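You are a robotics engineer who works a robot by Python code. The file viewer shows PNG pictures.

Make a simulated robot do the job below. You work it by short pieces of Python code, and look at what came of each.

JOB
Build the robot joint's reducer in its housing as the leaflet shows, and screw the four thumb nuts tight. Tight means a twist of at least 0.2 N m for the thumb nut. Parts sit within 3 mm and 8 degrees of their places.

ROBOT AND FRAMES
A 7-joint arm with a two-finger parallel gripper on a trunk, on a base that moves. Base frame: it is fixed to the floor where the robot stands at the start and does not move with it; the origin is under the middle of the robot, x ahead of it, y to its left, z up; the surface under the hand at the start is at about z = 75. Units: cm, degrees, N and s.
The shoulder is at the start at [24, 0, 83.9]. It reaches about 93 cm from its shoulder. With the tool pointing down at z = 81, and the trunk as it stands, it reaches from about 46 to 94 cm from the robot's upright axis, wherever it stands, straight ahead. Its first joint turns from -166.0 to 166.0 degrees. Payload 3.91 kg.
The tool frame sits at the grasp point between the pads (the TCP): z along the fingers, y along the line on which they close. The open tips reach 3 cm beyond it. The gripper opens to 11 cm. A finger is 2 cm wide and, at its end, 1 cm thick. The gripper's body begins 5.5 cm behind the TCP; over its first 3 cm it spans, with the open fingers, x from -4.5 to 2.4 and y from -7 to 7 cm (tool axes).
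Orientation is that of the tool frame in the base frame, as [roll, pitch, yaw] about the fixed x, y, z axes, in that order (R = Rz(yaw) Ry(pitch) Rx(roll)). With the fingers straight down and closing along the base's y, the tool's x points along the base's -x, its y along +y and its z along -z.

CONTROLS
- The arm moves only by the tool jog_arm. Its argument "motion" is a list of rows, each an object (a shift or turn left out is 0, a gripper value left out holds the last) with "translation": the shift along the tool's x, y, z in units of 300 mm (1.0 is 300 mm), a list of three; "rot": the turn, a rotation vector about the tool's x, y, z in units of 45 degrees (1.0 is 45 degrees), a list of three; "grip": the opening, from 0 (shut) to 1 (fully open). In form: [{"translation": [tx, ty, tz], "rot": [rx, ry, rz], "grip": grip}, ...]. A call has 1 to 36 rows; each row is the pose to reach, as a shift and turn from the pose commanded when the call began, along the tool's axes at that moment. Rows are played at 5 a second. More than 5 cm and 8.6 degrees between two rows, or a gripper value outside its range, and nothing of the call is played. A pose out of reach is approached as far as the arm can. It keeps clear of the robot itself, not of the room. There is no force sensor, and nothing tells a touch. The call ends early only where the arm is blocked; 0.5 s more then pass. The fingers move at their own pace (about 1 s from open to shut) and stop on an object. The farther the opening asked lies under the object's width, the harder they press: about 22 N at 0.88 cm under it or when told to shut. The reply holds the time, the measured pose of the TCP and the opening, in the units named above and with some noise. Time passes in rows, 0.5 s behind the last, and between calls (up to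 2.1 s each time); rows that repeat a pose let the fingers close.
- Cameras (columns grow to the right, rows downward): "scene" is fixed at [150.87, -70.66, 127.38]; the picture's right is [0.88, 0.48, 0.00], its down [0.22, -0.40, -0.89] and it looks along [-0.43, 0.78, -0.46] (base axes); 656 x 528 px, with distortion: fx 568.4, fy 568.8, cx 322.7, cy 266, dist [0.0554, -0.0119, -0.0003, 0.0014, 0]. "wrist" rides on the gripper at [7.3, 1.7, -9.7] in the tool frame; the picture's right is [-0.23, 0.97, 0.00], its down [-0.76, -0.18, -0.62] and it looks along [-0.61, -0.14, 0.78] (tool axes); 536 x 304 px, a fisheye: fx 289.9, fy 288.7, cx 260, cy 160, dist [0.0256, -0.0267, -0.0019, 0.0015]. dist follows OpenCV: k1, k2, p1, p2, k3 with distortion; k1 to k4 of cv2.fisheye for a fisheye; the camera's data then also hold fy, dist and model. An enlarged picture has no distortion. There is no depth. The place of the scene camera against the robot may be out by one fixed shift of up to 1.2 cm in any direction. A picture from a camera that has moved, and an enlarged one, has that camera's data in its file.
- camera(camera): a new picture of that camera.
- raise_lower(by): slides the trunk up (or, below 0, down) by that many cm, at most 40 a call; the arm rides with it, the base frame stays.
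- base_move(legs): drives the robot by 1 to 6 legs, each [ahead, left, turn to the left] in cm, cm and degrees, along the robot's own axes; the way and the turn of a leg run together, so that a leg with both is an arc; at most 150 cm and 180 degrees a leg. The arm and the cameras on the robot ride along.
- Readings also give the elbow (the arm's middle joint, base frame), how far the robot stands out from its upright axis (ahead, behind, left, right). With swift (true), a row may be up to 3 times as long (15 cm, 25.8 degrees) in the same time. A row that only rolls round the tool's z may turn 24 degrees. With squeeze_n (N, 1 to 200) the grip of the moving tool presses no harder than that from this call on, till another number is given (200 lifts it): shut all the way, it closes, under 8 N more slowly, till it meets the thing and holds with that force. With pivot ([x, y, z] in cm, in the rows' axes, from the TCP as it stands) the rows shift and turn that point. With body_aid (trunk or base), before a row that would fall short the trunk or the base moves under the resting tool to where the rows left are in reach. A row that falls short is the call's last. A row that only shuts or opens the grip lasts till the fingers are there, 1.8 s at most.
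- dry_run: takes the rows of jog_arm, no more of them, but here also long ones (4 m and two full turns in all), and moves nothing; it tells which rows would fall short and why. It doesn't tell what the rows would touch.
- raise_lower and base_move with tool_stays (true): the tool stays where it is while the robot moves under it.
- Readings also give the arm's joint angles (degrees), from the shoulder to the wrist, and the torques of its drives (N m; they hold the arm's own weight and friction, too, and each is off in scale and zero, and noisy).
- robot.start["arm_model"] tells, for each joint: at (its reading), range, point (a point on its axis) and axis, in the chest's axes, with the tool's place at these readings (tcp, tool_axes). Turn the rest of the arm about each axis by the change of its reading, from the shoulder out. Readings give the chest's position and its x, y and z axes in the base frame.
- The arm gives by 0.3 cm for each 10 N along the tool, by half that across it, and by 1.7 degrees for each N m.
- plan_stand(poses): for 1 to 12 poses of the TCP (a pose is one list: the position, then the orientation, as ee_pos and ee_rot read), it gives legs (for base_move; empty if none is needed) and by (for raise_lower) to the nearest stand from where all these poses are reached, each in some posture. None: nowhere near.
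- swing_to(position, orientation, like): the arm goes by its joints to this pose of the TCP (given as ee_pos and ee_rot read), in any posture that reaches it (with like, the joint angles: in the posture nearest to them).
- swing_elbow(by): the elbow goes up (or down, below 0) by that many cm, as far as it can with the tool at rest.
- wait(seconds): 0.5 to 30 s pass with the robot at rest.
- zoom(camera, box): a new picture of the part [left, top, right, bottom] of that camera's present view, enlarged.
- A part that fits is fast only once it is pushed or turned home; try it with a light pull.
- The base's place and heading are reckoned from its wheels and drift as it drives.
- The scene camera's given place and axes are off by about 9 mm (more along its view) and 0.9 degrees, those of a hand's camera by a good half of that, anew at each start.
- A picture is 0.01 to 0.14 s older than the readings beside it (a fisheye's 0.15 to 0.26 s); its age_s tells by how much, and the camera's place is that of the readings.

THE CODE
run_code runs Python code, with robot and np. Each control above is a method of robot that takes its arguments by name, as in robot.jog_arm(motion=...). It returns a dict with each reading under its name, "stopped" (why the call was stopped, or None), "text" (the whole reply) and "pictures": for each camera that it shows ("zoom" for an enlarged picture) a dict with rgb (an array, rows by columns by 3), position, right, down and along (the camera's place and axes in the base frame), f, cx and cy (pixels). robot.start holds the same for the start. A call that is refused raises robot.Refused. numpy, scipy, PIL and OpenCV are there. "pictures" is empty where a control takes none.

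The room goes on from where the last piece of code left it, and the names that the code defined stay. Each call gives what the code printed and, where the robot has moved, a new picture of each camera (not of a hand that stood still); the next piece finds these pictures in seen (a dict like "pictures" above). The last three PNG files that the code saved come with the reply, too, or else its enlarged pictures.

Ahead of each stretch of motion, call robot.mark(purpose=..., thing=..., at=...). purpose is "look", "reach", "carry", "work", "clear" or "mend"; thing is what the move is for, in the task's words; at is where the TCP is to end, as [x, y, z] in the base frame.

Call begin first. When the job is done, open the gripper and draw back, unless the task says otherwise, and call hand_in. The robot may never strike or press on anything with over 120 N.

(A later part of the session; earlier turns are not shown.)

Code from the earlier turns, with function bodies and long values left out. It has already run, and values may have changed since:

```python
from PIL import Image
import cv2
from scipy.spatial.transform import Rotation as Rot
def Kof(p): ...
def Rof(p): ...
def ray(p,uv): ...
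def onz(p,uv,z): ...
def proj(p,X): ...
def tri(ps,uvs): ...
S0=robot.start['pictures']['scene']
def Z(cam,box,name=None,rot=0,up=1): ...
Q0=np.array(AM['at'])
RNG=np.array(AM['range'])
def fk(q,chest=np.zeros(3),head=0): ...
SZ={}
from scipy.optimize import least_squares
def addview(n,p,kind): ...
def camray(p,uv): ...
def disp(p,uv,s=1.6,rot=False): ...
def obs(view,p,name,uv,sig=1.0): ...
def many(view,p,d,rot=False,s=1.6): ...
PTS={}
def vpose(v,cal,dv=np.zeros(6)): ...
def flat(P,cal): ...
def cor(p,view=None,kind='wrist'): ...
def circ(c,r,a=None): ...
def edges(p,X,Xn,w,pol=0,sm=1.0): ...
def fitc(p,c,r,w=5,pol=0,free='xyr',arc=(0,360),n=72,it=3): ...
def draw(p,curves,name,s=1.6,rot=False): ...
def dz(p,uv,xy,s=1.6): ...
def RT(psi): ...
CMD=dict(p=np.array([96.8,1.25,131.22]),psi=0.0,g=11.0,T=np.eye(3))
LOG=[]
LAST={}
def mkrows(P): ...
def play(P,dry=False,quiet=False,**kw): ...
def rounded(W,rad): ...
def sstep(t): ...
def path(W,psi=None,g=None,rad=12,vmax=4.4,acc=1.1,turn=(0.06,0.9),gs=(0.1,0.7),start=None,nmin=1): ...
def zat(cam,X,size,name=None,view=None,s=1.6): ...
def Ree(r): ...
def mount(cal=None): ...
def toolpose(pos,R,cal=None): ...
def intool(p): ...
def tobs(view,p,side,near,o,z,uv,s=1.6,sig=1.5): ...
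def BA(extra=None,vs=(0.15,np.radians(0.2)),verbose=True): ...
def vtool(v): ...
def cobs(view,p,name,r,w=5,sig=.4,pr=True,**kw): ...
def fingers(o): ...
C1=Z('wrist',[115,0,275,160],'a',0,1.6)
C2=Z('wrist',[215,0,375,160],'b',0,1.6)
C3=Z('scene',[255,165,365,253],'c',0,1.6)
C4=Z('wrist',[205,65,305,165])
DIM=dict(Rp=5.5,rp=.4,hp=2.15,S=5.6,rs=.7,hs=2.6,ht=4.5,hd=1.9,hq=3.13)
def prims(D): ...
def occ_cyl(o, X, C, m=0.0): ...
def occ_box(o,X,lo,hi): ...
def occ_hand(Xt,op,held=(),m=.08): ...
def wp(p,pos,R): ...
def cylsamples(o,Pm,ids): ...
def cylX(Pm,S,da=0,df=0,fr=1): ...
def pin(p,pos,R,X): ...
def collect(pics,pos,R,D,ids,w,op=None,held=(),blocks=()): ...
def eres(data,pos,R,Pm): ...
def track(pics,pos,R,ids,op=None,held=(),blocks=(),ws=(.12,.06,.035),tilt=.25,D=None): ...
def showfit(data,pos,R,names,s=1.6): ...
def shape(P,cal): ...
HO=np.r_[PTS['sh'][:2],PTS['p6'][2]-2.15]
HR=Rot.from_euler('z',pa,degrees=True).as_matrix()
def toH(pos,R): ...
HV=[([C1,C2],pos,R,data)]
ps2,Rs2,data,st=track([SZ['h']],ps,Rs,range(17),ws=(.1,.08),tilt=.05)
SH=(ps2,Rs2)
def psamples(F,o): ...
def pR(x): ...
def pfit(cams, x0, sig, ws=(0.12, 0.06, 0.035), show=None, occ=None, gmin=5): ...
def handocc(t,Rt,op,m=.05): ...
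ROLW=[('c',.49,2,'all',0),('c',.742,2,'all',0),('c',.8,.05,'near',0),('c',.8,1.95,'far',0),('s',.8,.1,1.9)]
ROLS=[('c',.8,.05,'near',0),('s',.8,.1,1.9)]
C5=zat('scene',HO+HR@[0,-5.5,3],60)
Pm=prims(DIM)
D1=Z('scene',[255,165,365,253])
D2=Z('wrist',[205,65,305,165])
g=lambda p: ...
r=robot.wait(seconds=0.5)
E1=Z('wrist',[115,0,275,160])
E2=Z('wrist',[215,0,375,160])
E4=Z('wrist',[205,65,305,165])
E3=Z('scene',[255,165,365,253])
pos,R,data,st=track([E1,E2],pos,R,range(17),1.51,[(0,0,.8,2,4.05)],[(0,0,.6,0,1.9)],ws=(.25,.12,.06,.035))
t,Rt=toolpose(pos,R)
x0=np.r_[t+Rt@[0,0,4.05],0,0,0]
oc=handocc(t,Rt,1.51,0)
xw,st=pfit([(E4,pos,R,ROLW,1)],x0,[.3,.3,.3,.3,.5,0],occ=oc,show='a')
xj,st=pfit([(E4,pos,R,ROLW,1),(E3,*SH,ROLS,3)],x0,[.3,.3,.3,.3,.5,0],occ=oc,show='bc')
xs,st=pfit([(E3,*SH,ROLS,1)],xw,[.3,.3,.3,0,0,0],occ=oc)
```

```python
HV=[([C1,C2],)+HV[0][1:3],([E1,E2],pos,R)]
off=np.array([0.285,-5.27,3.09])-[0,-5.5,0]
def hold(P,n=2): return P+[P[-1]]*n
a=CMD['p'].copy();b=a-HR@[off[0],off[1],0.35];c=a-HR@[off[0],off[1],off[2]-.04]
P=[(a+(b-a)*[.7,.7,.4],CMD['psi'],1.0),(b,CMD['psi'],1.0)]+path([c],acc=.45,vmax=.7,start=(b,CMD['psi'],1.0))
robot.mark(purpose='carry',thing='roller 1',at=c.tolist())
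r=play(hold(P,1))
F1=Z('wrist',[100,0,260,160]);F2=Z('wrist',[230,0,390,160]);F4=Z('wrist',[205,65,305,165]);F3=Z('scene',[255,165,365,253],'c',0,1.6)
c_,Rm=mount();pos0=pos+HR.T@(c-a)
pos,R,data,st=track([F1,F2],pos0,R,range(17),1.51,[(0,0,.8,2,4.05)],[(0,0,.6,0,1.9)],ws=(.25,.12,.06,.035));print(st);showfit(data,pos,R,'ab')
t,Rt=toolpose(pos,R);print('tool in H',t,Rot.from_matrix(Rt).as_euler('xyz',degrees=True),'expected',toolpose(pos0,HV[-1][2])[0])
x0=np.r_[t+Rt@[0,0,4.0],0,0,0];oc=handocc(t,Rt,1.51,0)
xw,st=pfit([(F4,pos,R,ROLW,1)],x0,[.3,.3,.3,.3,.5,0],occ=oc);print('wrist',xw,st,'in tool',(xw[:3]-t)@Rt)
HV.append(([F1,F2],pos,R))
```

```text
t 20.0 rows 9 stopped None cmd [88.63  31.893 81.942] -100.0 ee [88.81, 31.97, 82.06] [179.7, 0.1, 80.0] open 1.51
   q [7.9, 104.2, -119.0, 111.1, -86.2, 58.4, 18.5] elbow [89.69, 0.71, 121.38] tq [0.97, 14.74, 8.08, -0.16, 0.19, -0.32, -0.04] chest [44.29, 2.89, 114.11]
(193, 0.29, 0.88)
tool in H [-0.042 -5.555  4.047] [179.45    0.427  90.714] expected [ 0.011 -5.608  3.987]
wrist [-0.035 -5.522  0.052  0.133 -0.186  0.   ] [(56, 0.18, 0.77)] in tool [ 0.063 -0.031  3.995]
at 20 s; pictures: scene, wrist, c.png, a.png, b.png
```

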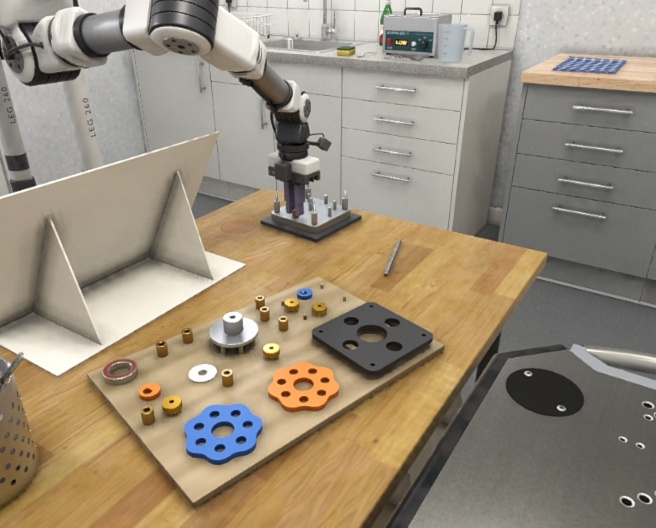

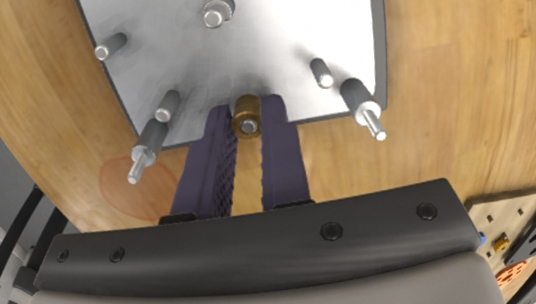

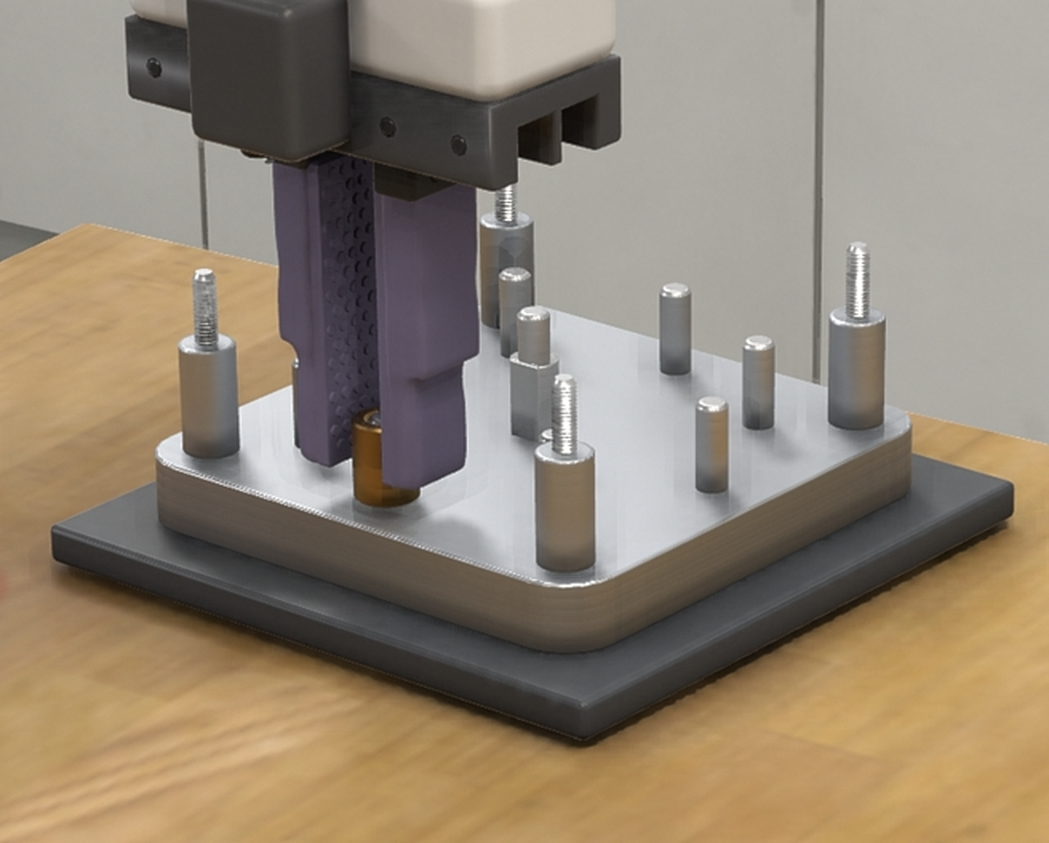

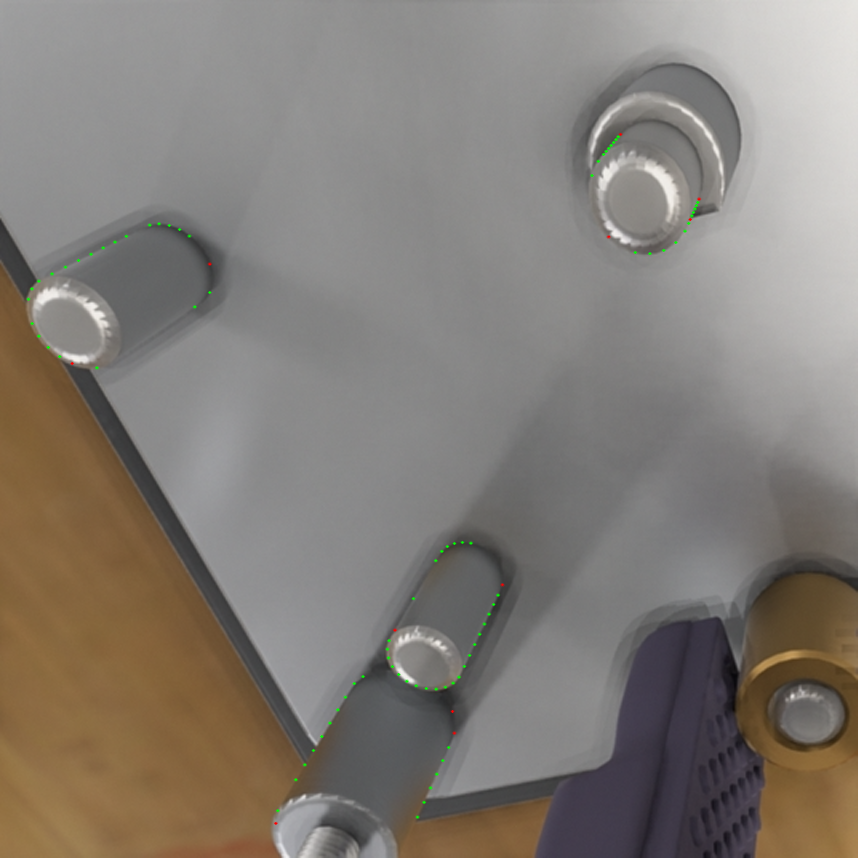

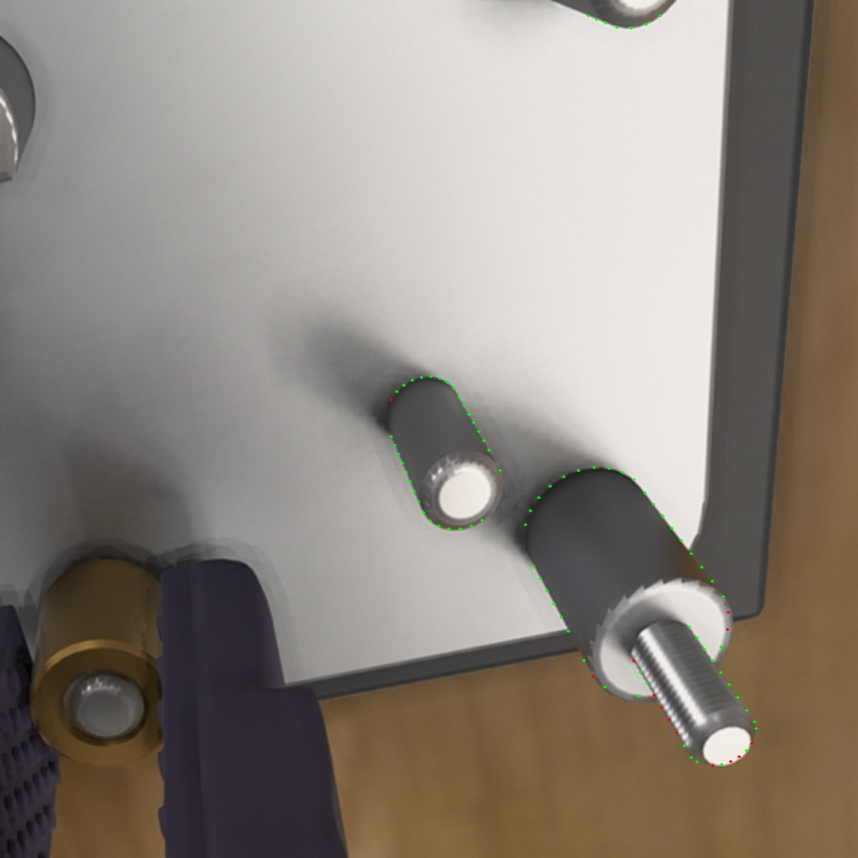

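```python
LE=[np.array([83.9,12.9,101.6]),np.array([80.1,-29.9,101.6])]
def segd(a,b,c,d):
    t=np.linspace(0,1,40)[:,None];return np.linalg.norm((a+t*(b-a))[:,None]-(c+t*(d-c))[None],axis=2).min()
def swiv(S,E,W):
    u=(W-S)/np.linalg.norm(W-S);up=np.array([0,0,1.])-u*u[2];up/=np.linalg.norm(up);rt=np.cross(u,up);e=E-S;return np.degrees(np.arctan2(e@rt,e@up))
def armstate(r):
    _,_,P,_=fk(r['joint angles'],np.array(r['chest position']));return round(swiv(P[1],P[3],P[5]),1),round(segd(P[3],P[5],*LE),1),round(segd(P[1],P[3],*LE),1)
for r in [robot.start,LOG[0]['r'],{'joint angles':[22.5,117.0,-138.6,92.4,-54.6,46.4,-62.1],'chest position':[44.35,2.99,113.91]}]+[l['r'] for l in LOG[1:]]: print(armstate(r),r['joint angles'])
def ik(p,psi,sw,q0,chest=np.array([44.35,2.95,113.9])):
    def f(q):
        t,R,P,_=fk(q,chest);return np.r_[t-p,20*Rot.from_matrix(R@RT(psi).T).as_rotvec(),.3*(swiv(P[1],P[3],P[5])-sw)]
    s=least_squares(f,q0);return s.x,{'joint angles':s.x,'chest position':chest}
for k,z in (('rA',80),('rC',80),('brg',79.2),('rE',80),('camO',79.2),('c0',80)):
    for sw in (35,50,65,75):
        q,r=ik(np.r_[PTS[k][:2],z],-115,sw,np.array([25.4,109.2,-133.6,91.2,-65.6,48.7,-20]));print(k,sw,q.round(0),armstate(r))
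q=cor(S0,'S');print(onz(q,[(100,343),(211,279),(246,265),(58,374)],75.6))
```

```text
(np.float64(83.8), np.float64(25.6), np.float64(37.8)) [56.5, 122.5, -61.8, 87.1, -55.3, 115.2, -133.0]
(np.float64(75.2), np.float64(13.7), np.float64(13.4)) [38.0, 93.7, -107.3, 92.3, -87.2, 72.6, -51.8]
(np.float64(36.7), np.float64(20.4), np.float64(22.6)) [22.5, 117.0, -138.6, 92.4, -54.6, 46.4, -62.1]
(np.float64(44.7), np.float64(17.8), np.float64(19.4)) [25.4, 109.2, -133.6, 91.2, -65.6, 48.7, -56.4]
(np.float64(61.3), np.float64(13.7), np.float64(19.1)) [9.5, 106.7, -115.9, 111.8, -82.7, 59.9, 16.5]
(np.float64(61.1), np.float64(11.9), np.float64(17.9)) [7.9, 104.2, -119.0, 111.1, -86.2, 58.4, 18.5]
rA 35 [  59.  117. -142.  105.  -64.   38.  -46.] (np.float64(35.0), np.float64(11.1), np.float64(26.0))
rA 50 [  68.  109. -129.  105.  -78.   49.  -40.] (np.float64(50.0), np.float64(9.3), np.float64(24.3))
rA 65 [  75.   99. -118.  105.  -88.   61.  -38.] (np.float64(65.0), np.float64(7.0), np.float64(21.2))
rA 75 [  78.   92. -112.  105.  -94.   69.  -38.] (np.float64(75.0), np.float64(5.1), np.float64(19.6))
rC 35 [  55.  107. -144.   72.  -47.   50.  -73.] (np.float64(35.0), np.float64(13.7), np.float64(20.6))
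rC 50 [  62.  101. -130.   72.  -63.   57.  -67.] (np.float64(50.0), np.float64(11.4), np.float64(18.4))
rC 65 [  67.   94. -117.   72.  -77.   65.  -64.] (np.float64(65.0), np.float64(8.7), np.float64(15.8))
rC 75 [  69.   89. -109.   72.  -85.   71.  -63.] (np.float64(75.0), np.float64(6.7), np.float64(14.2))
brg 35 [  65.  115. -142.  100.  -62.   39.  -56.] (np.float64(35.0), np.float64(9.2), np.float64(26.4))
brg 50 [  74.  107. -130.  100.  -76.   49.  -50.] (np.float64(50.0), np.float64(7.4), np.float64(24.9))
brg 65 [  81.   98. -118.  100.  -87.   61.  -48.] (np.float64(65.0), np.float64(5.3), np.float64(23.0))
brg 75 [  84.   91. -112.  100.  -93.   68.  -48.] (np.float64(75.0), np.float64(3.6), np.float64(22.1))
rE 35 [  36.  117. -142.  105.  -64.   38.  -23.] (np.float64(35.0), np.float64(15.4), np.float64(23.4))
rE 50 [  46.  109. -129.  105.  -78.   49.  -17.] (np.float64(50.0), np.float64(13.9), np.float64(20.9))
rE 65 [  52.   99. -118.  105.  -88.   61.  -15.] (np.float64(65.0), np.float64(11.3), np.float64(16.4))
rE 75 [  56.   92. -112.  105.  -94.   69.  -15.] (np.float64(75.0), np.float64(8.9), np.float64(12.6))
camO 35 [  58.  111. -143.   86.  -53.   44.  -64.] (np.float64(35.0), np.float64(12.6), np.float64(23.1))
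camO 50 [  66.  104. -130.   86.  -69.   53.  -57.] (np.float64(50.0), np.float64(10.3), np.float64(20.8))
camO 65 [  72.   96. -118.   86.  -82.   63.  -54.] (np.float64(65.0), np.float64(7.6), np.float64(18.2))
camO 75 [  74.   89. -111.   86.  -89.   69.  -53.] (np.float64(75.0), np.float64(5.5), np.float64(16.8))
c0 35 [  28.  106. -144.   69.  -46.   51.  -48.] (np.float64(35.0), np.float64(18.7), np.float64(18.2))
c0 50 [  34.  101. -130.   69.  -62.   58.  -42.] (np.float64(50.0), np.float64(16.3), np.float64(16.0))
c0 65 [  39.   93. -117.   69.  -76.   66.  -38.] (np.float64(65.0), np.float64(13.0), np.float64(12.8))
c0 75 [  41.   88. -109.   69.  -85.   71.  -37.] (np.float64(75.0), np.float64(10.3), np.float64(10.2))
[[ 84.89  -21.485  75.6  ]
 [ 87.224   3.204  75.6  ]
 [ 89.769  11.059  75.6  ]
 [ 85.544 -29.769  75.6  ]]
at 20 s; pictures: none, as the robot has not moved
```

```python
CH=np.array([44.35,2.95,113.9])
def jac(q):
    t,R,P,A=fk(q,CH);return t,R,np.r_[np.cross(A,t-P).T/100,A.T],P
def sim(q,P,k=0.0,qref=None,sub=3,start=None):
    q=np.array(q,float);out=[]
    t,R,_,_=jac(q);p0=start[0] if start else CMD['p'];ps0=start[1] if start else CMD['psi'];off=t-p0
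    for row in P:
        for s in range(1,sub+1):
            p=p0+(row[0]-p0)*s/sub+off;ps=ps0+(row[1]-ps0)*s/sub
            for it in range(2):
                t,R,J,_=jac(q);e=np.r_[(p-t)/100,Rot.from_matrix(RT(ps)@R.T).as_rotvec()];Ji=np.linalg.pinv(J);dq=np.degrees(Ji@e)
                if k and it==0: dq+=(np.eye(7)-Ji@J)@(qref-q)*k/sub
                q+=dq
        p0,ps0=row[0],row[1];out.append(q.copy())
    return out
st0=(np.array([96.8,1.25,131.22]),0.,11.);tg=LOG[0]['cmd']['p'];Pa=path([tg+[0,0,10],tg],psi=-75,g=3.2,start=st0)
st1=(LOG[0]['cmd']['p'],-75,3.2);Pb=path([LOG[1]['cmd']['p']],acc=.6,start=st1)
a=LOG[1]['cmd']['p'];tg=LOG[2]['cmd']['p'];st2=(a,-75,1.);Pc=path([a+[0,0,8],[101,20,88.5],tg+[0,0,3.5],tg],psi=-100,rad=[5,12,3],start=st2)
st3=(tg,-100,1.);Pd=path([LOG[3]['cmd']['p']],acc=.3,start=st3)
for q0,Pp,s0,q1 in [(Q0,Pa,st0,LOG[0]['r']['joint angles']),([22.5,117.0,-138.6,92.4,-54.6,46.4,-62.1],Pb,st1,LOG[1]['r']['joint angles']),(LOG[1]['r']['joint angles'],Pc,st2,LOG[2]['r']['joint angles']),(LOG[2]['r']['joint angles'],Pd,st3,LOG[3]['r']['joint angles'])]:
    print('real',q1)
    for k,ref in ((0,None),(.03,Q0),(.03,RNG.mean(1))): print('  sim',k,sim(q0,Pp,k,ref,start=s0)[-1].round(1))
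Z('scene',[20,0,340,200],'a',0,1.6)
```

```text
real [38.0, 93.7, -107.3, 92.3, -87.2, 72.6, -51.8]
  sim 0 [  36.9   97.  -110.8   92.4  -83.4   69.   -52. ]
  sim 0.03 [  37.4   95.4 -109.2   92.4  -85.1   70.7  -51.8]
  sim 0.03 [  38.9   90.8 -104.4   92.4  -89.8   75.6  -51.6]
real [25.4, 109.2, -133.6, 91.2, -65.6, 48.7, -56.4]
  sim 0 [  20.5  112.7 -141.1   90.4  -56.7   43.9  -60.6]
  sim 0.03 [  23.3  110.4 -136.6   90.4  -61.9   46.9  -58.1]
  sim 0.03 [  23.7  110.1 -136.1   90.4  -62.5   47.2  -57.8]
real [9.5, 106.7, -115.9, 111.8, -82.7, 59.9, 16.5]
  sim 0 [  -3.3  123.7 -134.7  112.   -63.5   41.4    8.9]
  sim 0.03 [   3.   117.3 -125.9  112.   -72.2   49.1   13.3]
  sim 0.03 [   3.5  116.7 -125.1  112.   -72.9   49.8   13.6]
real [7.9, 104.2, -119.0, 111.1, -86.2, 58.4, 18.5]
  sim 0 [   8.   104.1 -119.   111.   -86.    58.2   18.1]
  sim 0.03 [  10.1  100.3 -115.6  111.   -89.1   62.6   18.3]
  sim 0.03 [   9.1  102.3 -117.3  111.   -87.5   60.4   18.2]
at 20 s; pictures: a.png
```

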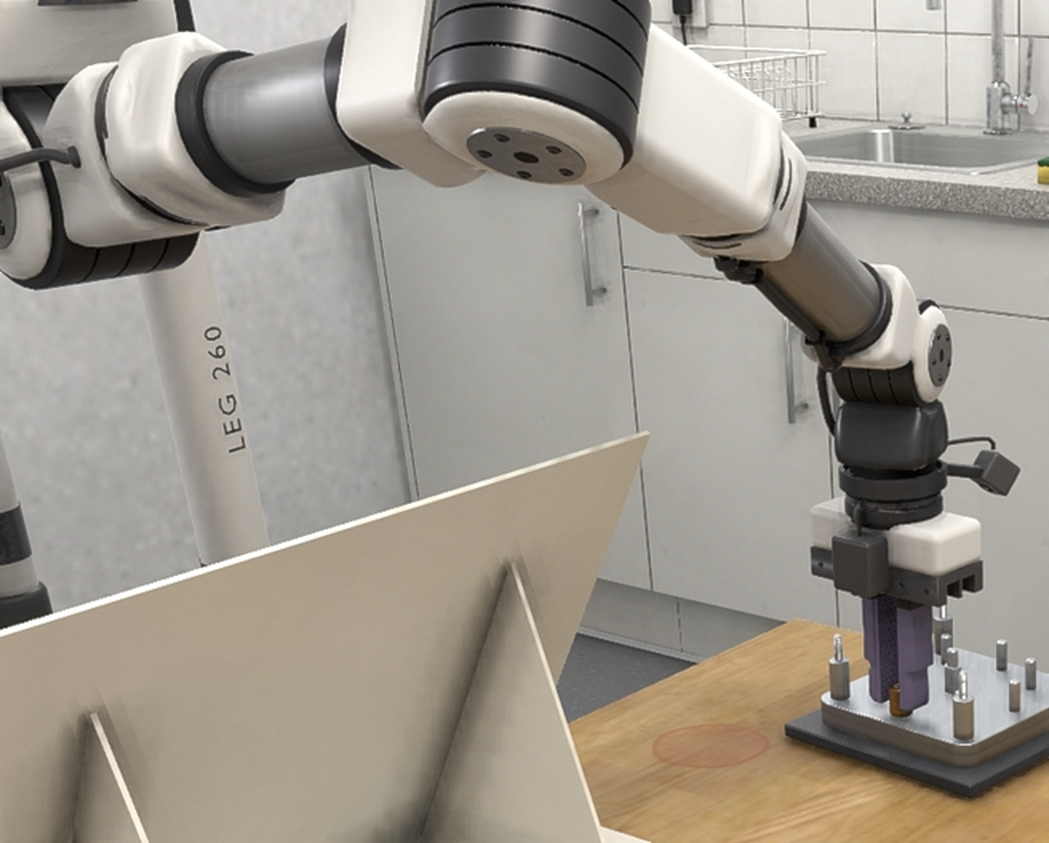

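```python
def sim(q,P,sub=2,start=None,ch=None):
    q=np.array(q,float);out=[]
    t,R,_,_=jac(q);p0=start[0] if start else CMD['p'];ps0=start[1] if start else CMD['psi'];off=t-p0
    for row in P:
        for s in range(1,sub+1):
            p=p0+(row[0]-p0)*s/sub+off;ps=ps0+(row[1]-ps0)*s/sub
            for it in range(2):
                t,R,J,_=jac(q);e=np.r_[(p-t)/100,Rot.from_matrix(RT(ps)@R.T).as_rotvec()];Ji=np.linalg.pinv(J);dq=np.degrees(Ji@e)
                if it==0: dq+=(np.eye(7)-Ji@J)@(np.clip(q,RNG[:,0]+14.3,RNG[:,1]-14.3)-q)*.9
                q+=dq
        p0,ps0=row[0],row[1];out.append(q.copy())
    return out
_e=LE[0]+np.linspace(0,1,60)[:,None]*(LE[1]-LE[0])
def clear(q):
    t,R,P,_=fk(q,CH);s=np.linspace(0,1,30)[:,None]
    pts=np.r_[P[5]+s*(P[3]-P[5]),P[3]+s*(P[1]-P[3]),P[5]+s*(P[6]-P[5])];s=s[:,0]
    rad=np.r_[np.interp(s,[0,.15,.2,.45,.55,.9,1],[4.5,4.5,3.3,3.3,5.2,5.5,7]),np.interp(s,[0,.15,1],[7,5.5,5.5]),np.full(30,4.5)]
    return (np.linalg.norm(pts[:,None]-_e[None],axis=2).min(1)-rad).min()
def foresee(P,q=None,start=None):
    Q=sim(q if q is not None else LAST['joint angles'],P,start=start);c=[clear(a) for a in Q];_,_,PP,_=fk(Q[-1],CH)
    return round(min(c),1),round(c[-1],1),round(swiv(PP[1],PP[3],PP[5])),Q[-1].round(0)
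for q0,Pp,s0,q1 in [(Q0,Pa,st0,LOG[0]['r']['joint angles']),(LOG[1]['r']['joint angles'],Pc,st2,LOG[2]['r']['joint angles'])]: print(q1,foresee(Pp,q0,s0))
ZR=PTS['rG'][2];OFFM=np.array([.19,.05,.05])
def tomat(goal,psi,g,rel=2.6,zt=87.5,up=None):
    a=CMD['p'].copy();P=[(a,CMD['psi'],rel)] if rel else []
    return P+hold(path([np.r_[a[:2],zt+.5],[101,19,zt],np.r_[goal[:2],zt-.5],goal],psi=psi,g=g,rad=[3.5,12,4],start=(a,CMD['psi'],rel or CMD['g']),turn=(.12,.88),gs=(.25,.7)),2)
for k in 'ABCDEFG':
    goal=np.r_[PTS['r'+k][:2],ZR+4.3]-OFFM;P=tomat(goal,-115,3.2);P+=path([goal-[0,0,2.35]],start=P[-1]);print(k,len(P),foresee(P))
goal=np.r_[PTS['rG'][:2],ZR+4.3]-OFFM;P=tomat(goal,-80,3.2);print(play(P,dry=True),foresee(P))
robot.mark(purpose='clear',thing='roller 1',at=(CMD['p']+[0,0,5]).tolist())
```

```text
[38.0, 93.7, -107.3, 92.3, -87.2, 72.6, -51.8] (np.float64(5.7), np.float64(5.7), 78, array([  39.,   91., -105.,   92.,  -89.,   75.,  -52.]))
[9.5, 106.7, -115.9, 111.8, -82.7, 59.9, 16.5] (np.float64(10.0), np.float64(10.0), 60, array([   9.,  108., -117.,  112.,  -81.,   59.,   16.]))
A 25 (np.float64(4.5), np.float64(4.5), 59, array([  73.,  103., -122.,  105.,  -84.,   56.,  -38.]))
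B 24 (np.float64(4.8), np.float64(4.8), 59, array([  68.,  103., -122.,  107.,  -85.,   56.,  -32.]))
C 28 (np.float64(4.2), np.float64(4.2), 61, array([  65.,   96., -121.,   72.,  -73.,   63.,  -64.]))
D 26 (np.float64(6.2), np.float64(6.2), 61, array([  56.,   97., -121.,   76.,  -74.,   62.,  -51.]))
E 21 (np.float64(7.3), np.float64(7.6), 58, array([  49.,  104., -123.,  105.,  -83.,   55.,  -16.]))
F 22 (np.float64(7.3), np.float64(8.0), 58, array([  49.,  102., -123.,   98.,  -80.,   56.,  -23.]))
G 22 (np.float64(7.3), np.float64(8.5), 60, array([  46.,  100., -122.,   88.,  -78.,   59.,  -29.]))
every row is in reach (np.float64(7.3), np.float64(9.1), 63, array([  48.,  100., -118.,   89.,  -78.,   63.,  -64.]))
at 20 s; pictures: scene, wrist
```

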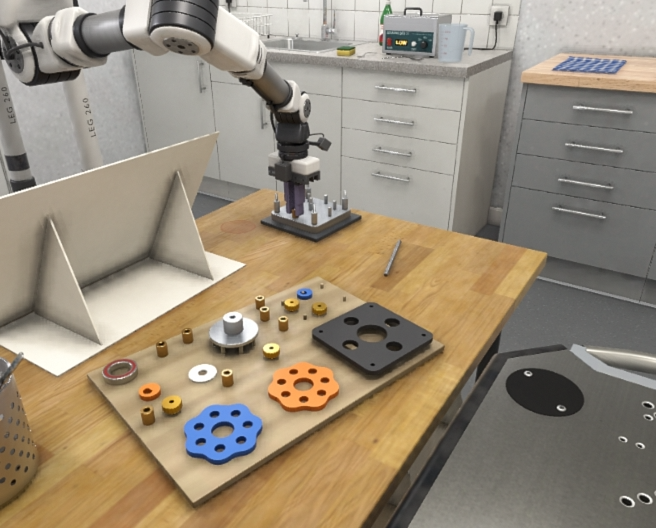

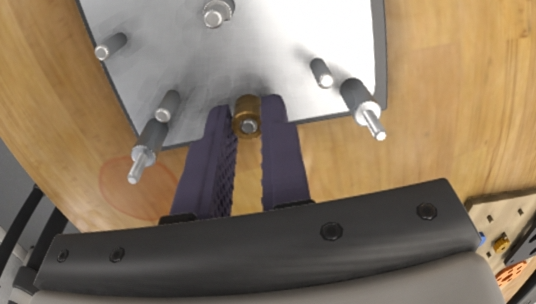

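```python
def release(thing,g):
    robot.mark(purpose='clear',thing=thing,at=CMD['p'].tolist());return play([(CMD['p'],CMD['psi'],g)],quiet=True)
def go(P,purpose,thing,minclear=2.5,**kw):
    f=foresee(P);d=play(P,dry=True)
    if f[0]<minclear or 'every row' not in d: print(f,d);raise RuntimeError('not safe')
    robot.mark(purpose=purpose,thing=thing,at=[round(float(v),1) for v in P[-1][0]]);r=play(P,**kw)
    if not kw.get('quiet'): print('   clear',round(clear(r['joint angles']),1),'foreseen',f[:3])
    return r
def wnow():
    p=robot.camera(camera='wrist')['pictures']['wrist'];q=cor(p);return p,q['position'],Rof(q)
def zw(p,pos,R,X,size):
    u,v=proj(wp(p,pos,R),X)[0];l=np.clip(u-size/2,0,536-size);t=np.clip(v-size/2,0,304-size);return Z('wrist',[l,t,l+size,t+size])
def find(F,X,size=90,sig=(.4,.4,.15,0,0,0),yaw=0,show='a',ws=(.3,.12,.06,.035)):
    # pose of a part on the mat, in the frame of the present readings
    p,pos,R=wnow();t,Rt=toolpose(pos,R);z=zw(p,pos,R,X,size)
    x,st=pfit([(z,pos,R,F,1)],np.r_[X,0,0,yaw],sig,occ=handocc(t,Rt,LAST['opening']),show=show,ws=ws)
    print('  found',x,st,'vs map',x[:3]-X,'tool',t,'tool-cmd',t-CMD['p']);return x,t,Rt,st
release('roller 1',2.6)
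goal=np.r_[PTS['rG'][:2],ZR+4.3]-OFFM
go(tomat(goal,-80,3.2,rel=None),'reach','roller 2')
x,t,Rt,st=find(ROLW,PTS['rG']-[0,0,2])
```

```text
t 24.8 rows 18 stopped None cmd [108.577  -5.521  82.351] -80.0 ee [108.76, -5.58, 82.2] [-179.7, 0.0, 100.1] open 3.11
   q [48.2, 99.4, -117.3, 88.9, -78.7, 63.5, -64.5] elbow [80.48, -21.87, 118.23] tq [0.99, 17.51, 7.79, -1.69, -0.01, 0.01, 0.05] chest [44.28, 2.89, 114.11]
   clear 8.8 foreseen (np.float64(7.6), np.float64(9.1), 62)
  found [108.767  -5.474  75.962   0.      0.      0.   ] [(97, 0.22, 0.75)] vs map [-0.    -0.003 -0.139] tool [108.592  -5.478  82.184] tool-cmd [ 0.014  0.042 -0.167]
at 25 s; pictures: scene, wrist, a.png
```

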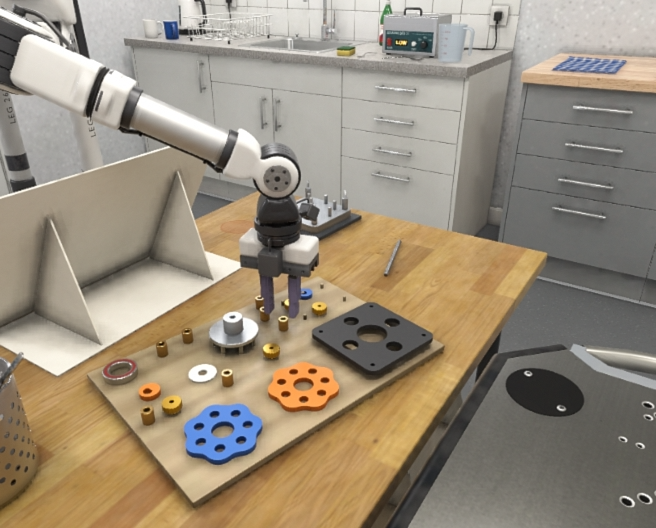

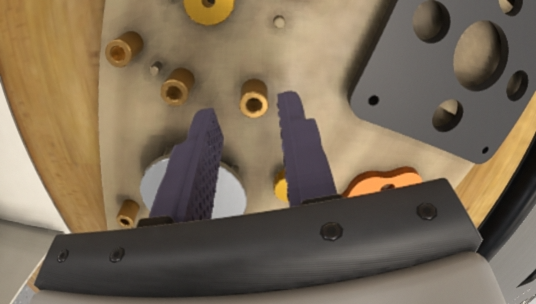

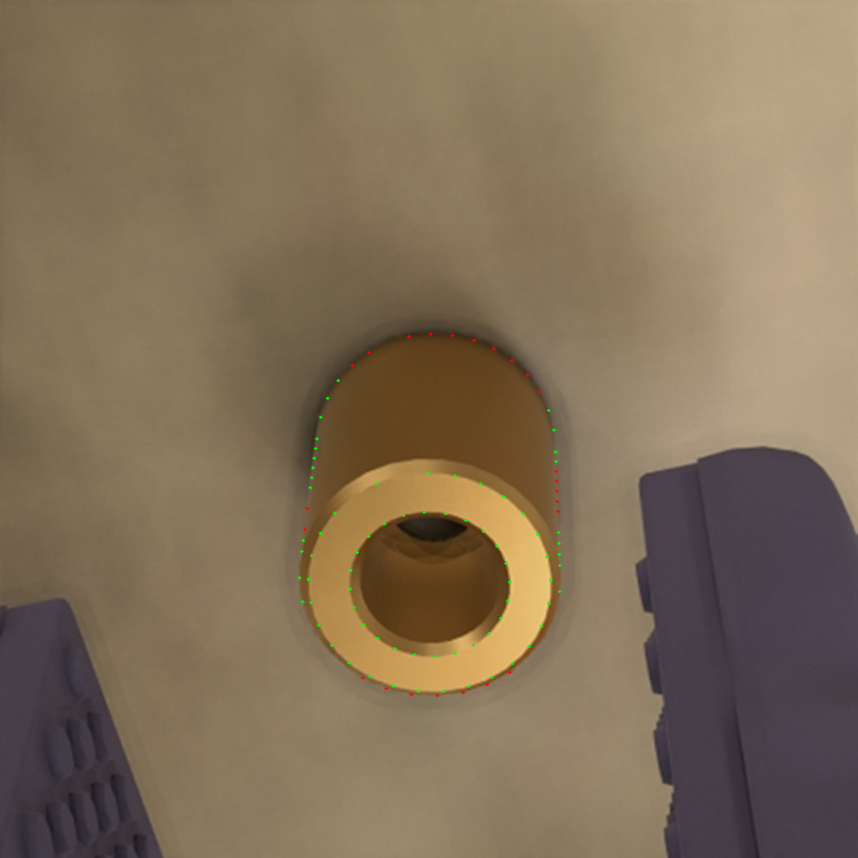

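```python
def grasp(x,t,Rt,zb,thing,g,psi=None,**kw):
    # zb: tool z of the part's underside
    d=x[:3]-(t+Rt@[0,0,zb]);goal=CMD['p']+d;psi=CMD['psi'] if psi is None else psi
    n=max(3,int(np.ceil(abs(d[2])/.7)));u=sstep(np.arange(1,n+1)/n)*.5+.5*np.arange(1,n+1)/n;w=np.clip(np.arange(1,n+1)/2,0,1)
    P=[(CMD['p']+d*[b,b,a],CMD['psi']+(psi-CMD['psi'])*b,CMD['g']) for a,b in zip(u,w)];P+=[P[-1],(goal,psi,g)]
    return go(P,'reach',thing,**kw)
OFFH=HO+HR@np.array([-0.0,-5.5,4.04])-np.array([88.63,31.893,81.942])+HR@[.0,-.0,0];print(OFFH)
def pinH(k): return np.array([DIM['Rp']*np.cos(k*np.pi/4),DIM['Rp']*np.sin(k*np.pi/4),0])
def tohousing(tH,psi,zt=88.0,up=3.5):
    a=CMD['p'].copy();goal=HO+HR@np.array(tH)-OFFH
    return hold(path([np.r_[a[:2],zt-.5],[101,19,zt],np.r_[goal[:2],max(zt,goal[2]+2)],goal],psi=psi,rad=[up,12,2.5],turn=(.15,.85)),2)
PLACED=[6]
def prims(D):
    L=[]
    for k in range(8):
        a=np.radians(45*k);L.append((D['Rp']*np.cos(a),D['Rp']*np.sin(a),D['rp'],0,D['hp'],.1))
    for sx,sy in [(1,1),(-1,1),(-1,-1),(1,-1)]: L.append((sx*D['S'],sy*D['S'],D['rs'],0,D['hs'],.04))
    for sx,sy in [(1,1),(-1,1),(-1,-1),(1,-1)]: L.append((sx*D['S'],sy*D['S'],.295,D['hs'],D['ht'],.1))
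    L.append((0,0,.4,D['hd'],D['hq'],.1))
    for k in PLACED: L[k]=(L[k][0],L[k][1],.8,0,2.0,.05)
    return np.array(L)
DH=dict(dp=np.zeros(3))
def locate(held=(),blocks=((0,0,.6,0,1.9),),ids=range(17),show=None,tiles=([40,0,220,180],[175,0,335,160],[290,0,470,180])):
    p,pos,R=wnow();pos,R=toH(pos,R);pics=[Z('wrist',b) for b in tiles];p0=pos.copy()
    pos,R,data,st=track(pics,pos+DH['dp'],R,ids,LAST['opening'],held,blocks,ws=(.3,.2,.12,.06,.035));t,Rt=toolpose(pos,R)
    if show: showfit(data,pos,R,show)
    print('  housing fit',st,'tool in H',t,Rot.from_matrix(Rt).as_euler('xyz',degrees=True),'vs readings',pos-p0,'vs cmd',HO+HR@t-CMD['p'])
    HV.append((pics,pos,R,list(PLACED),LAST['opening'],held));return p,pos,R,t,Rt,st
def measure_roller(k,show='ab'):
    p,pos,R,t,Rt,st=locate([(0,0,.8,2,4.05)],show='defg'[:0] or None);z=Z('wrist',[205,65,305,165]);oc=handocc(t,Rt,LAST['opening'],0)
    x0=np.r_[t+Rt@[0,0,4.0],0,0,0];xw,s1=pfit([(z,pos,R,ROLW,1)],x0,[.3,.3,.3,.3,.3,0],occ=oc,ws=(.2,.12,.06,.035),show=show[0])
    zs=Z('scene',[255,165,365,253]);xs,s2=pfit([(zs,*SH,ROLS,1)],xw,[.3,.3,.3,0,0,0],occ=oc,ws=(.15,.08,.06),show=show[1])
    print('  roller',xw,s1,'in tool',(xw[:3]-t)@Rt,'offset',xw[:3]-pinH(k),'scene says',xs[:3]-xw[:3],s2);return xw,xs,st,s1,s2
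grasp(x+[0,0,.05,0,0,0],t,Rt,4.0,'roller 2',1.0)
go(tohousing(pinH(7)+[0,0,2.15+4+.7],-70),'carry','roller 2')
xw,xs,*_=measure_roller(7)
```

```text
[ 0.21   0.191 -0.03 ]
t 27.4 rows 6 stopped None cmd [108.774  -5.515  80.179] -80.0 ee [108.92, -5.53, 80.21] [179.8, -0.3, 100.0] open 1.54
   q [47.6, 97.4, -118.6, 87.6, -80.1, 61.8, -64.5] elbow [80.82, -21.32, 116.97] tq [0.51, 17.97, 8.07, -1.26, 0.06, -0.08, 0.02] chest [44.28, 2.89, 114.11]
   clear 7.6 foreseen (np.float64(7.7), np.float64(7.7), 64)
t 31.1 rows 18 stopped None cmd [92.75  32.756 84.752] -70.0 ee [92.83, 32.73, 84.72] [-179.9, 0.0, 109.9] open 1.54
   q [9.3, 103.7, -114.6, 104.7, -81.7, 63.2, -19.5] elbow [89.65, 0.34, 120.88] tq [1.21, 16.58, 8.28, -1.19, 0.04, -0.01, 0.07] chest [44.18, 2.96, 113.87]
   clear 9.2 foreseen (np.float64(8.0), np.float64(8.9), 65)
  housing fit (317, 0.34, 0.85) tool in H [ 3.775 -4.064  6.871] [-179.867    0.383  120.621] vs readings [-0.099  0.267  0.051] vs cmd [ 0.066  0.041 -0.01 ]
  roller [ 3.75  -4.097  2.744 -0.584  0.143  0.   ] [(77, 0.1, 0.88)] in tool [ 0.012 -0.029  4.127] offset [-0.139 -0.208  2.744] scene says [-0.012  0.03   0.009] [(24, 0.21, 1.0)]
at 31 s; pictures: scene, wrist, a.png, b.png
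```

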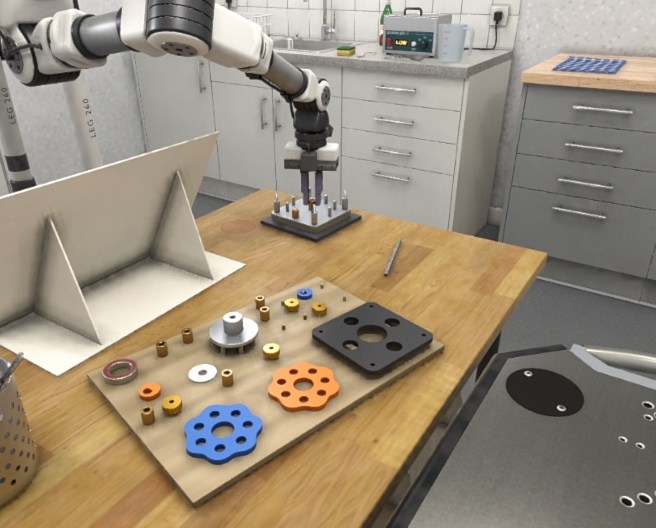

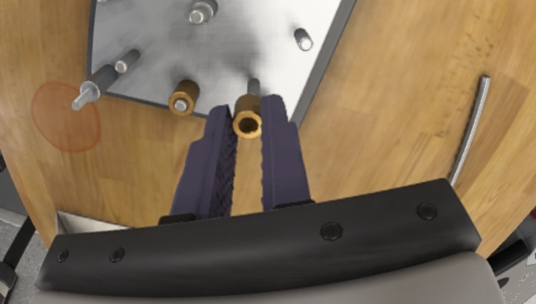

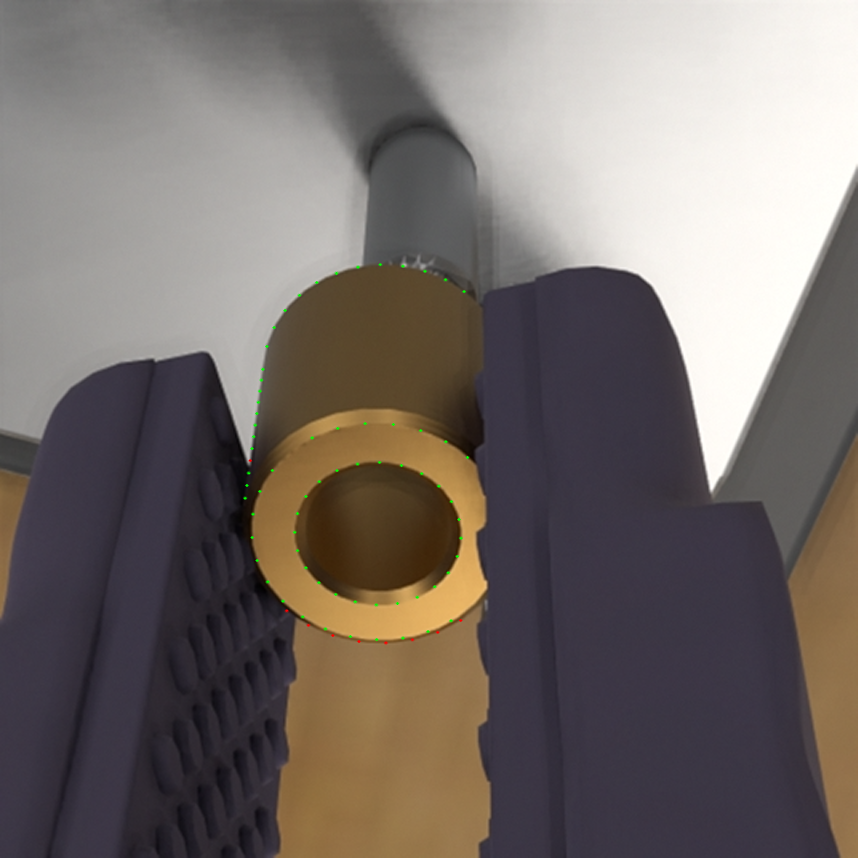

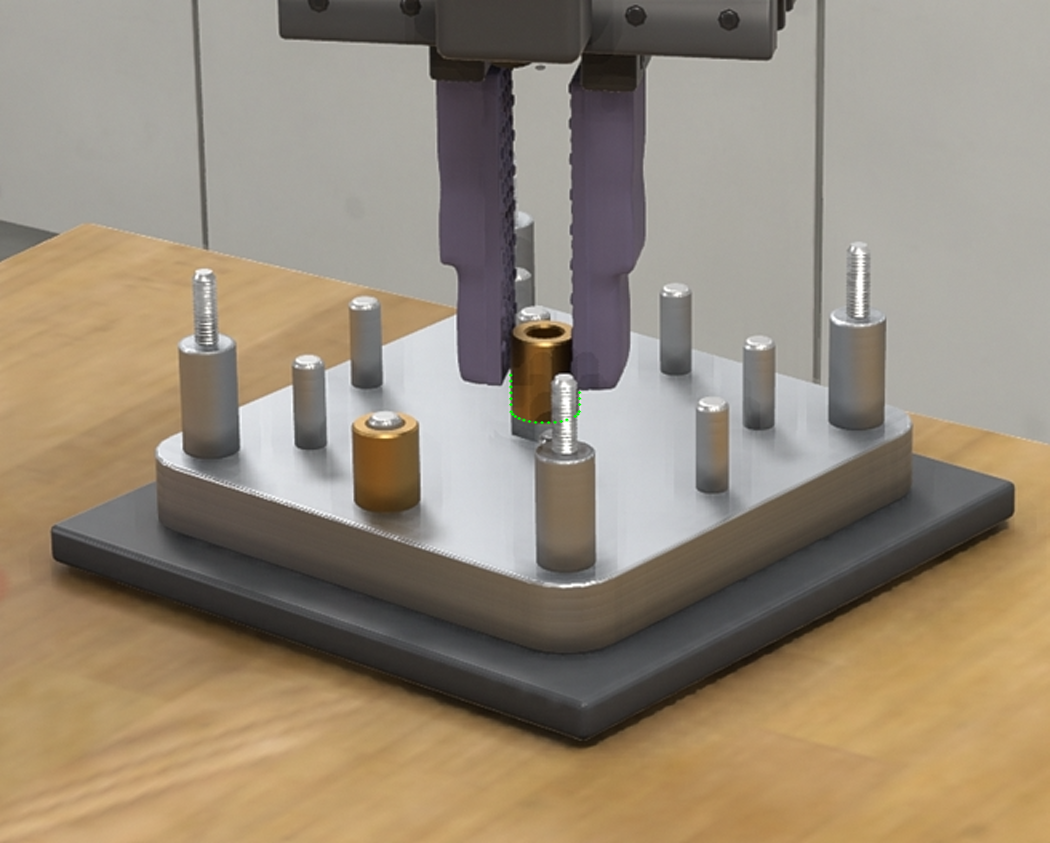

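```python
def insert(off,thing,zend=.04,drop=.25,vmax=.7,psi=None):
    a=CMD['p'].copy();g=CMD['g'];psi=CMD['psi'] if psi is None else psi
    b=a-HR@[off[0],off[1],drop];c=a-HR@[off[0],off[1],off[2]-zend]
    P=[(a+(b-a)*[.8,.8,.4],CMD['psi']+.8*(psi-CMD['psi']),g),(b,psi,g)]+path([c],acc=.45,vmax=vmax,start=(b,psi,g))
    return go(hold(P,1),'carry',thing)
def seat_roller(k,xw,xs,n):
    off=(.6*xw[:3]+.4*xs[:3] if np.linalg.norm(xs[:3]-xw[:3])<.1 else xw[:3])-pinH(k)
    insert(off,'roller %d'%n)
    x,_,st,s1,s2=measure_roller(k,show='--');o=x[:3]-pinH(k)
    if np.hypot(*o[:2])>.12 or abs(o[2])>.25: raise RuntimeError('not seated')
    PLACED.append(k);release('roller %d'%n,2.6)
def fetch_roller(name,k,psi_m,psi_h,n):
    goal=np.r_[PTS[name][:2],ZR+4.3]-[.1,.05,0]
    go(tomat(goal,psi_m,3.2,rel=None),'reach','roller %d'%n)
    x,t,Rt,st=find(ROLW,PTS[name]-[0,0,2.05],show='c',sig=(.4,.4,.05,0,0,0))
    if st[0][2]<.6 or np.linalg.norm(x[:3]-PTS[name]+[0,0,2.05])>.5: raise RuntimeError('check the roller')
    grasp(x,t,Rt,4.0,'roller %d'%n,1.0,quiet=True)
    if not 1.4<LAST['opening']<1.65: raise RuntimeError('grip')
    go(tohousing(pinH(k)+[0,0,2.15+4+.75],psi_h),'carry','roller %d'%n)
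    return measure_roller(k)[:2]
OFFH=np.array([.13,.1,0])
seat_roller(7,xw,xs,2)
xw,xs=fetch_roller('rF',0,-90,-100,3)
```

```text
t 32.9 rows 8 stopped None cmd [92.928 32.921 82.044] -70.0 ee [93.07, 32.75, 82.16] [-179.7, 0.0, 110.0] open 1.54
   q [8.0, 101.2, -116.8, 102.8, -83.8, 61.9, -19.4] elbow [90.02, 0.99, 119.3] tq [1.1, 16.41, 8.52, -2.03, -0.51, -0.42, 0.0] chest [44.17, 2.95, 113.87]
   clear 7.8 foreseen (np.float64(7.7), np.float64(7.7), 64)
  housing fit (288, 0.34, 0.84) tool in H [ 3.959 -3.893  4.336] [-179.757    0.356  120.651] vs readings [-0.004  0.014 -0.054] vs cmd [0.101 0.009 0.163]
  roller [ 3.908 -3.799  0.348  0.76   0.27   0.   ] [(74, 0.31, 0.78)] in tool [0.132 0.021 3.987] offset [0.019 0.09  0.348] scene says [ 0.08  -0.027 -0.262] [(14, 0.25, 0.86)]
Traceback (most recent call last):
  File "code32", line 23, in <module>
    seat_roller(7,xw,xs,2)
    ~~~~~~~~~~~^^^^^^^^^^^
  File "code32", line 11, in seat_roller
    if np.hypot(*o[:2])>.12 or abs(o[2])>.25: raise RuntimeError('not seated')
                                              ^^^^^^^^^^^^^^^^^^^^^^^^^^^^^^^^
RuntimeError: not seated
at 33 s; pictures: scene, wrist, 117_zoom.png, 118_zoom.png, 119_zoom.png
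```

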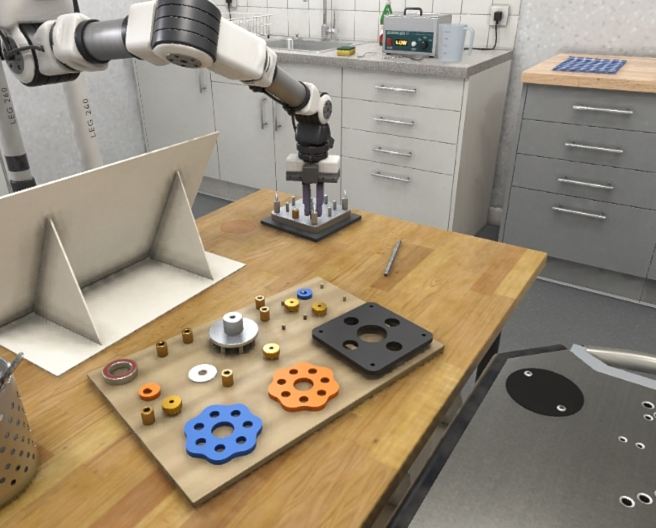

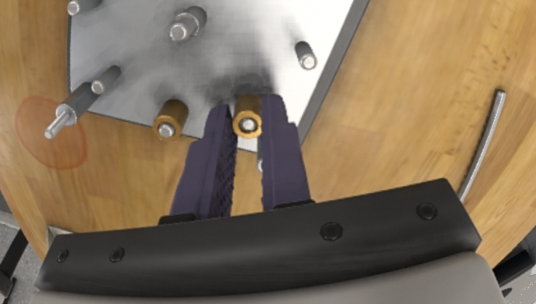

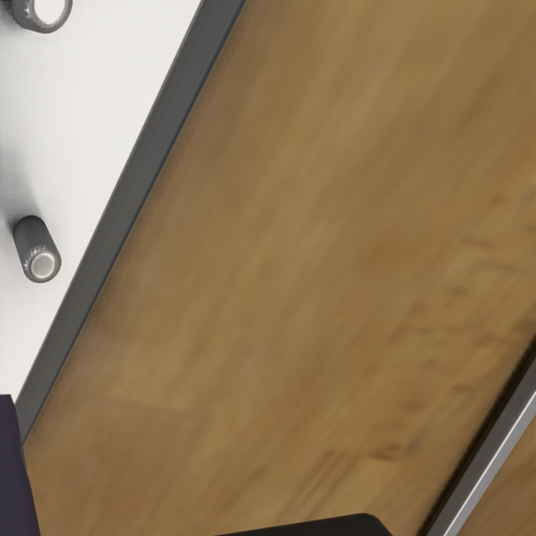

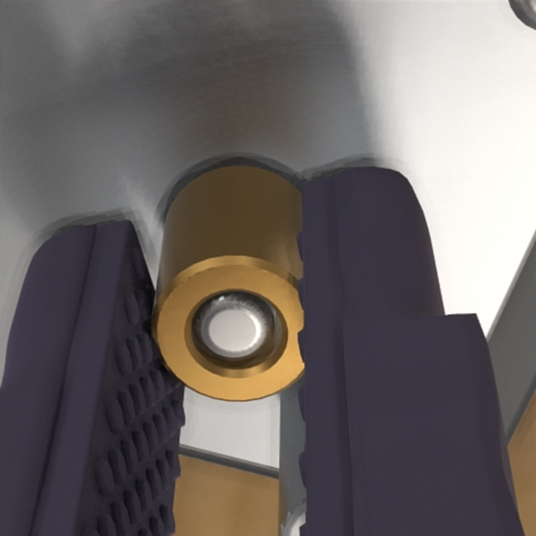

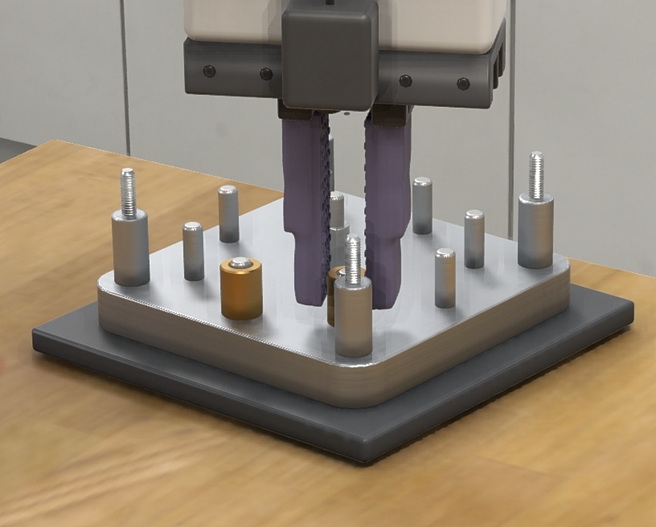

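```python
def seat_roller(k,xw,xs,n):
    off=(.6*xw[:3]+.4*xs[:3] if np.linalg.norm(xs[:3]-xw[:3])<.1 else xw[:3])-pinH(k);zb=toolpose(*HV[-1][1:3])[0][2]-xw[2]
    insert(off,'roller %d'%n,zend=-.05)
    p,pos,R,t,Rt,st=locate([(0,0,.8,2,4.05)]);z=Z('wrist',[205,65,305,165])
    x,s1=pfit([(z,pos,R,ROLW,1)],np.r_[t+Rt@[0,0,zb],0,0,0],[.3,.3,.02,.3,.3,0],occ=handocc(t,Rt,LAST['opening'],0),ws=(.2,.12,.06,.035));o=x[:3]-pinH(k);print('  seated',o,s1)
    if np.hypot(*o[:2])>.15 or abs(o[2])>.4: raise RuntimeError('not seated')
    PLACED.append(k);release('roller %d'%n,2.6)
PLACED.append(7);release('roller 2',2.6)
xw,xs=fetch_roller('rF',0,-90,-100,3)
```

```text
t 37.4 rows 17 stopped None cmd [104.392  -4.473  82.401] -90.0 ee [104.43, -4.31, 82.34] [179.9, 0.0, 89.9] open 3.23
   q [50.9, 103.8, -119.8, 99.6, -79.7, 58.9, -47.8] elbow [79.27, -22.53, 120.95] tq [1.21, 17.23, 8.21, -1.17, 0.06, -0.08, 0.02] chest [44.18, 2.96, 113.92]
   clear 9.0 foreseen (np.float64(8.0), np.float64(9.1), 60)
  found [104.526  -4.456  75.746   0.      0.      0.   ] [(88, 0.16, 0.75)] vs map [ 0.034 -0.033 -0.303] tool [104.405  -4.352  82.103] tool-cmd [ 0.013  0.121 -0.298]
t 43.7 rows 18 stopped None cmd [95.134 36.371 84.772] -100.0 ee [95.28, 36.49, 84.59] [179.9, 0.2, 80.0] open 1.55
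   q [3.0, 102.9, -116.0, 95.1, -78.2, 63.7, 6.4] elbow [89.76, 4.42, 120.47] tq [0.21, 16.67, 7.94, -1.7, -0.04, -0.13, 0.02] chest [44.31, 2.92, 114.02]
   clear 10.5 foreseen (np.float64(8.0), np.float64(10.6), 62)
  housing fit (349, 0.28, 0.88) tool in H [ 5.546 -0.006  6.737] [179.844   0.459  90.759] vs readings [-0.053 -0.036 -0.033] vs cmd [ 0.174  0.086 -0.163]
  roller [ 5.528  0.161  2.776 -0.099  0.148  0.   ] [(75, 0.15, 0.85)] in tool [ 0.199 -0.027  3.959] offset [0.028 0.161 2.776] scene says [0.013 0.068 0.042] [(27, 0.43, 1.0)]
at 44 s; pictures: scene, wrist, c.png, a.png, b.png
```

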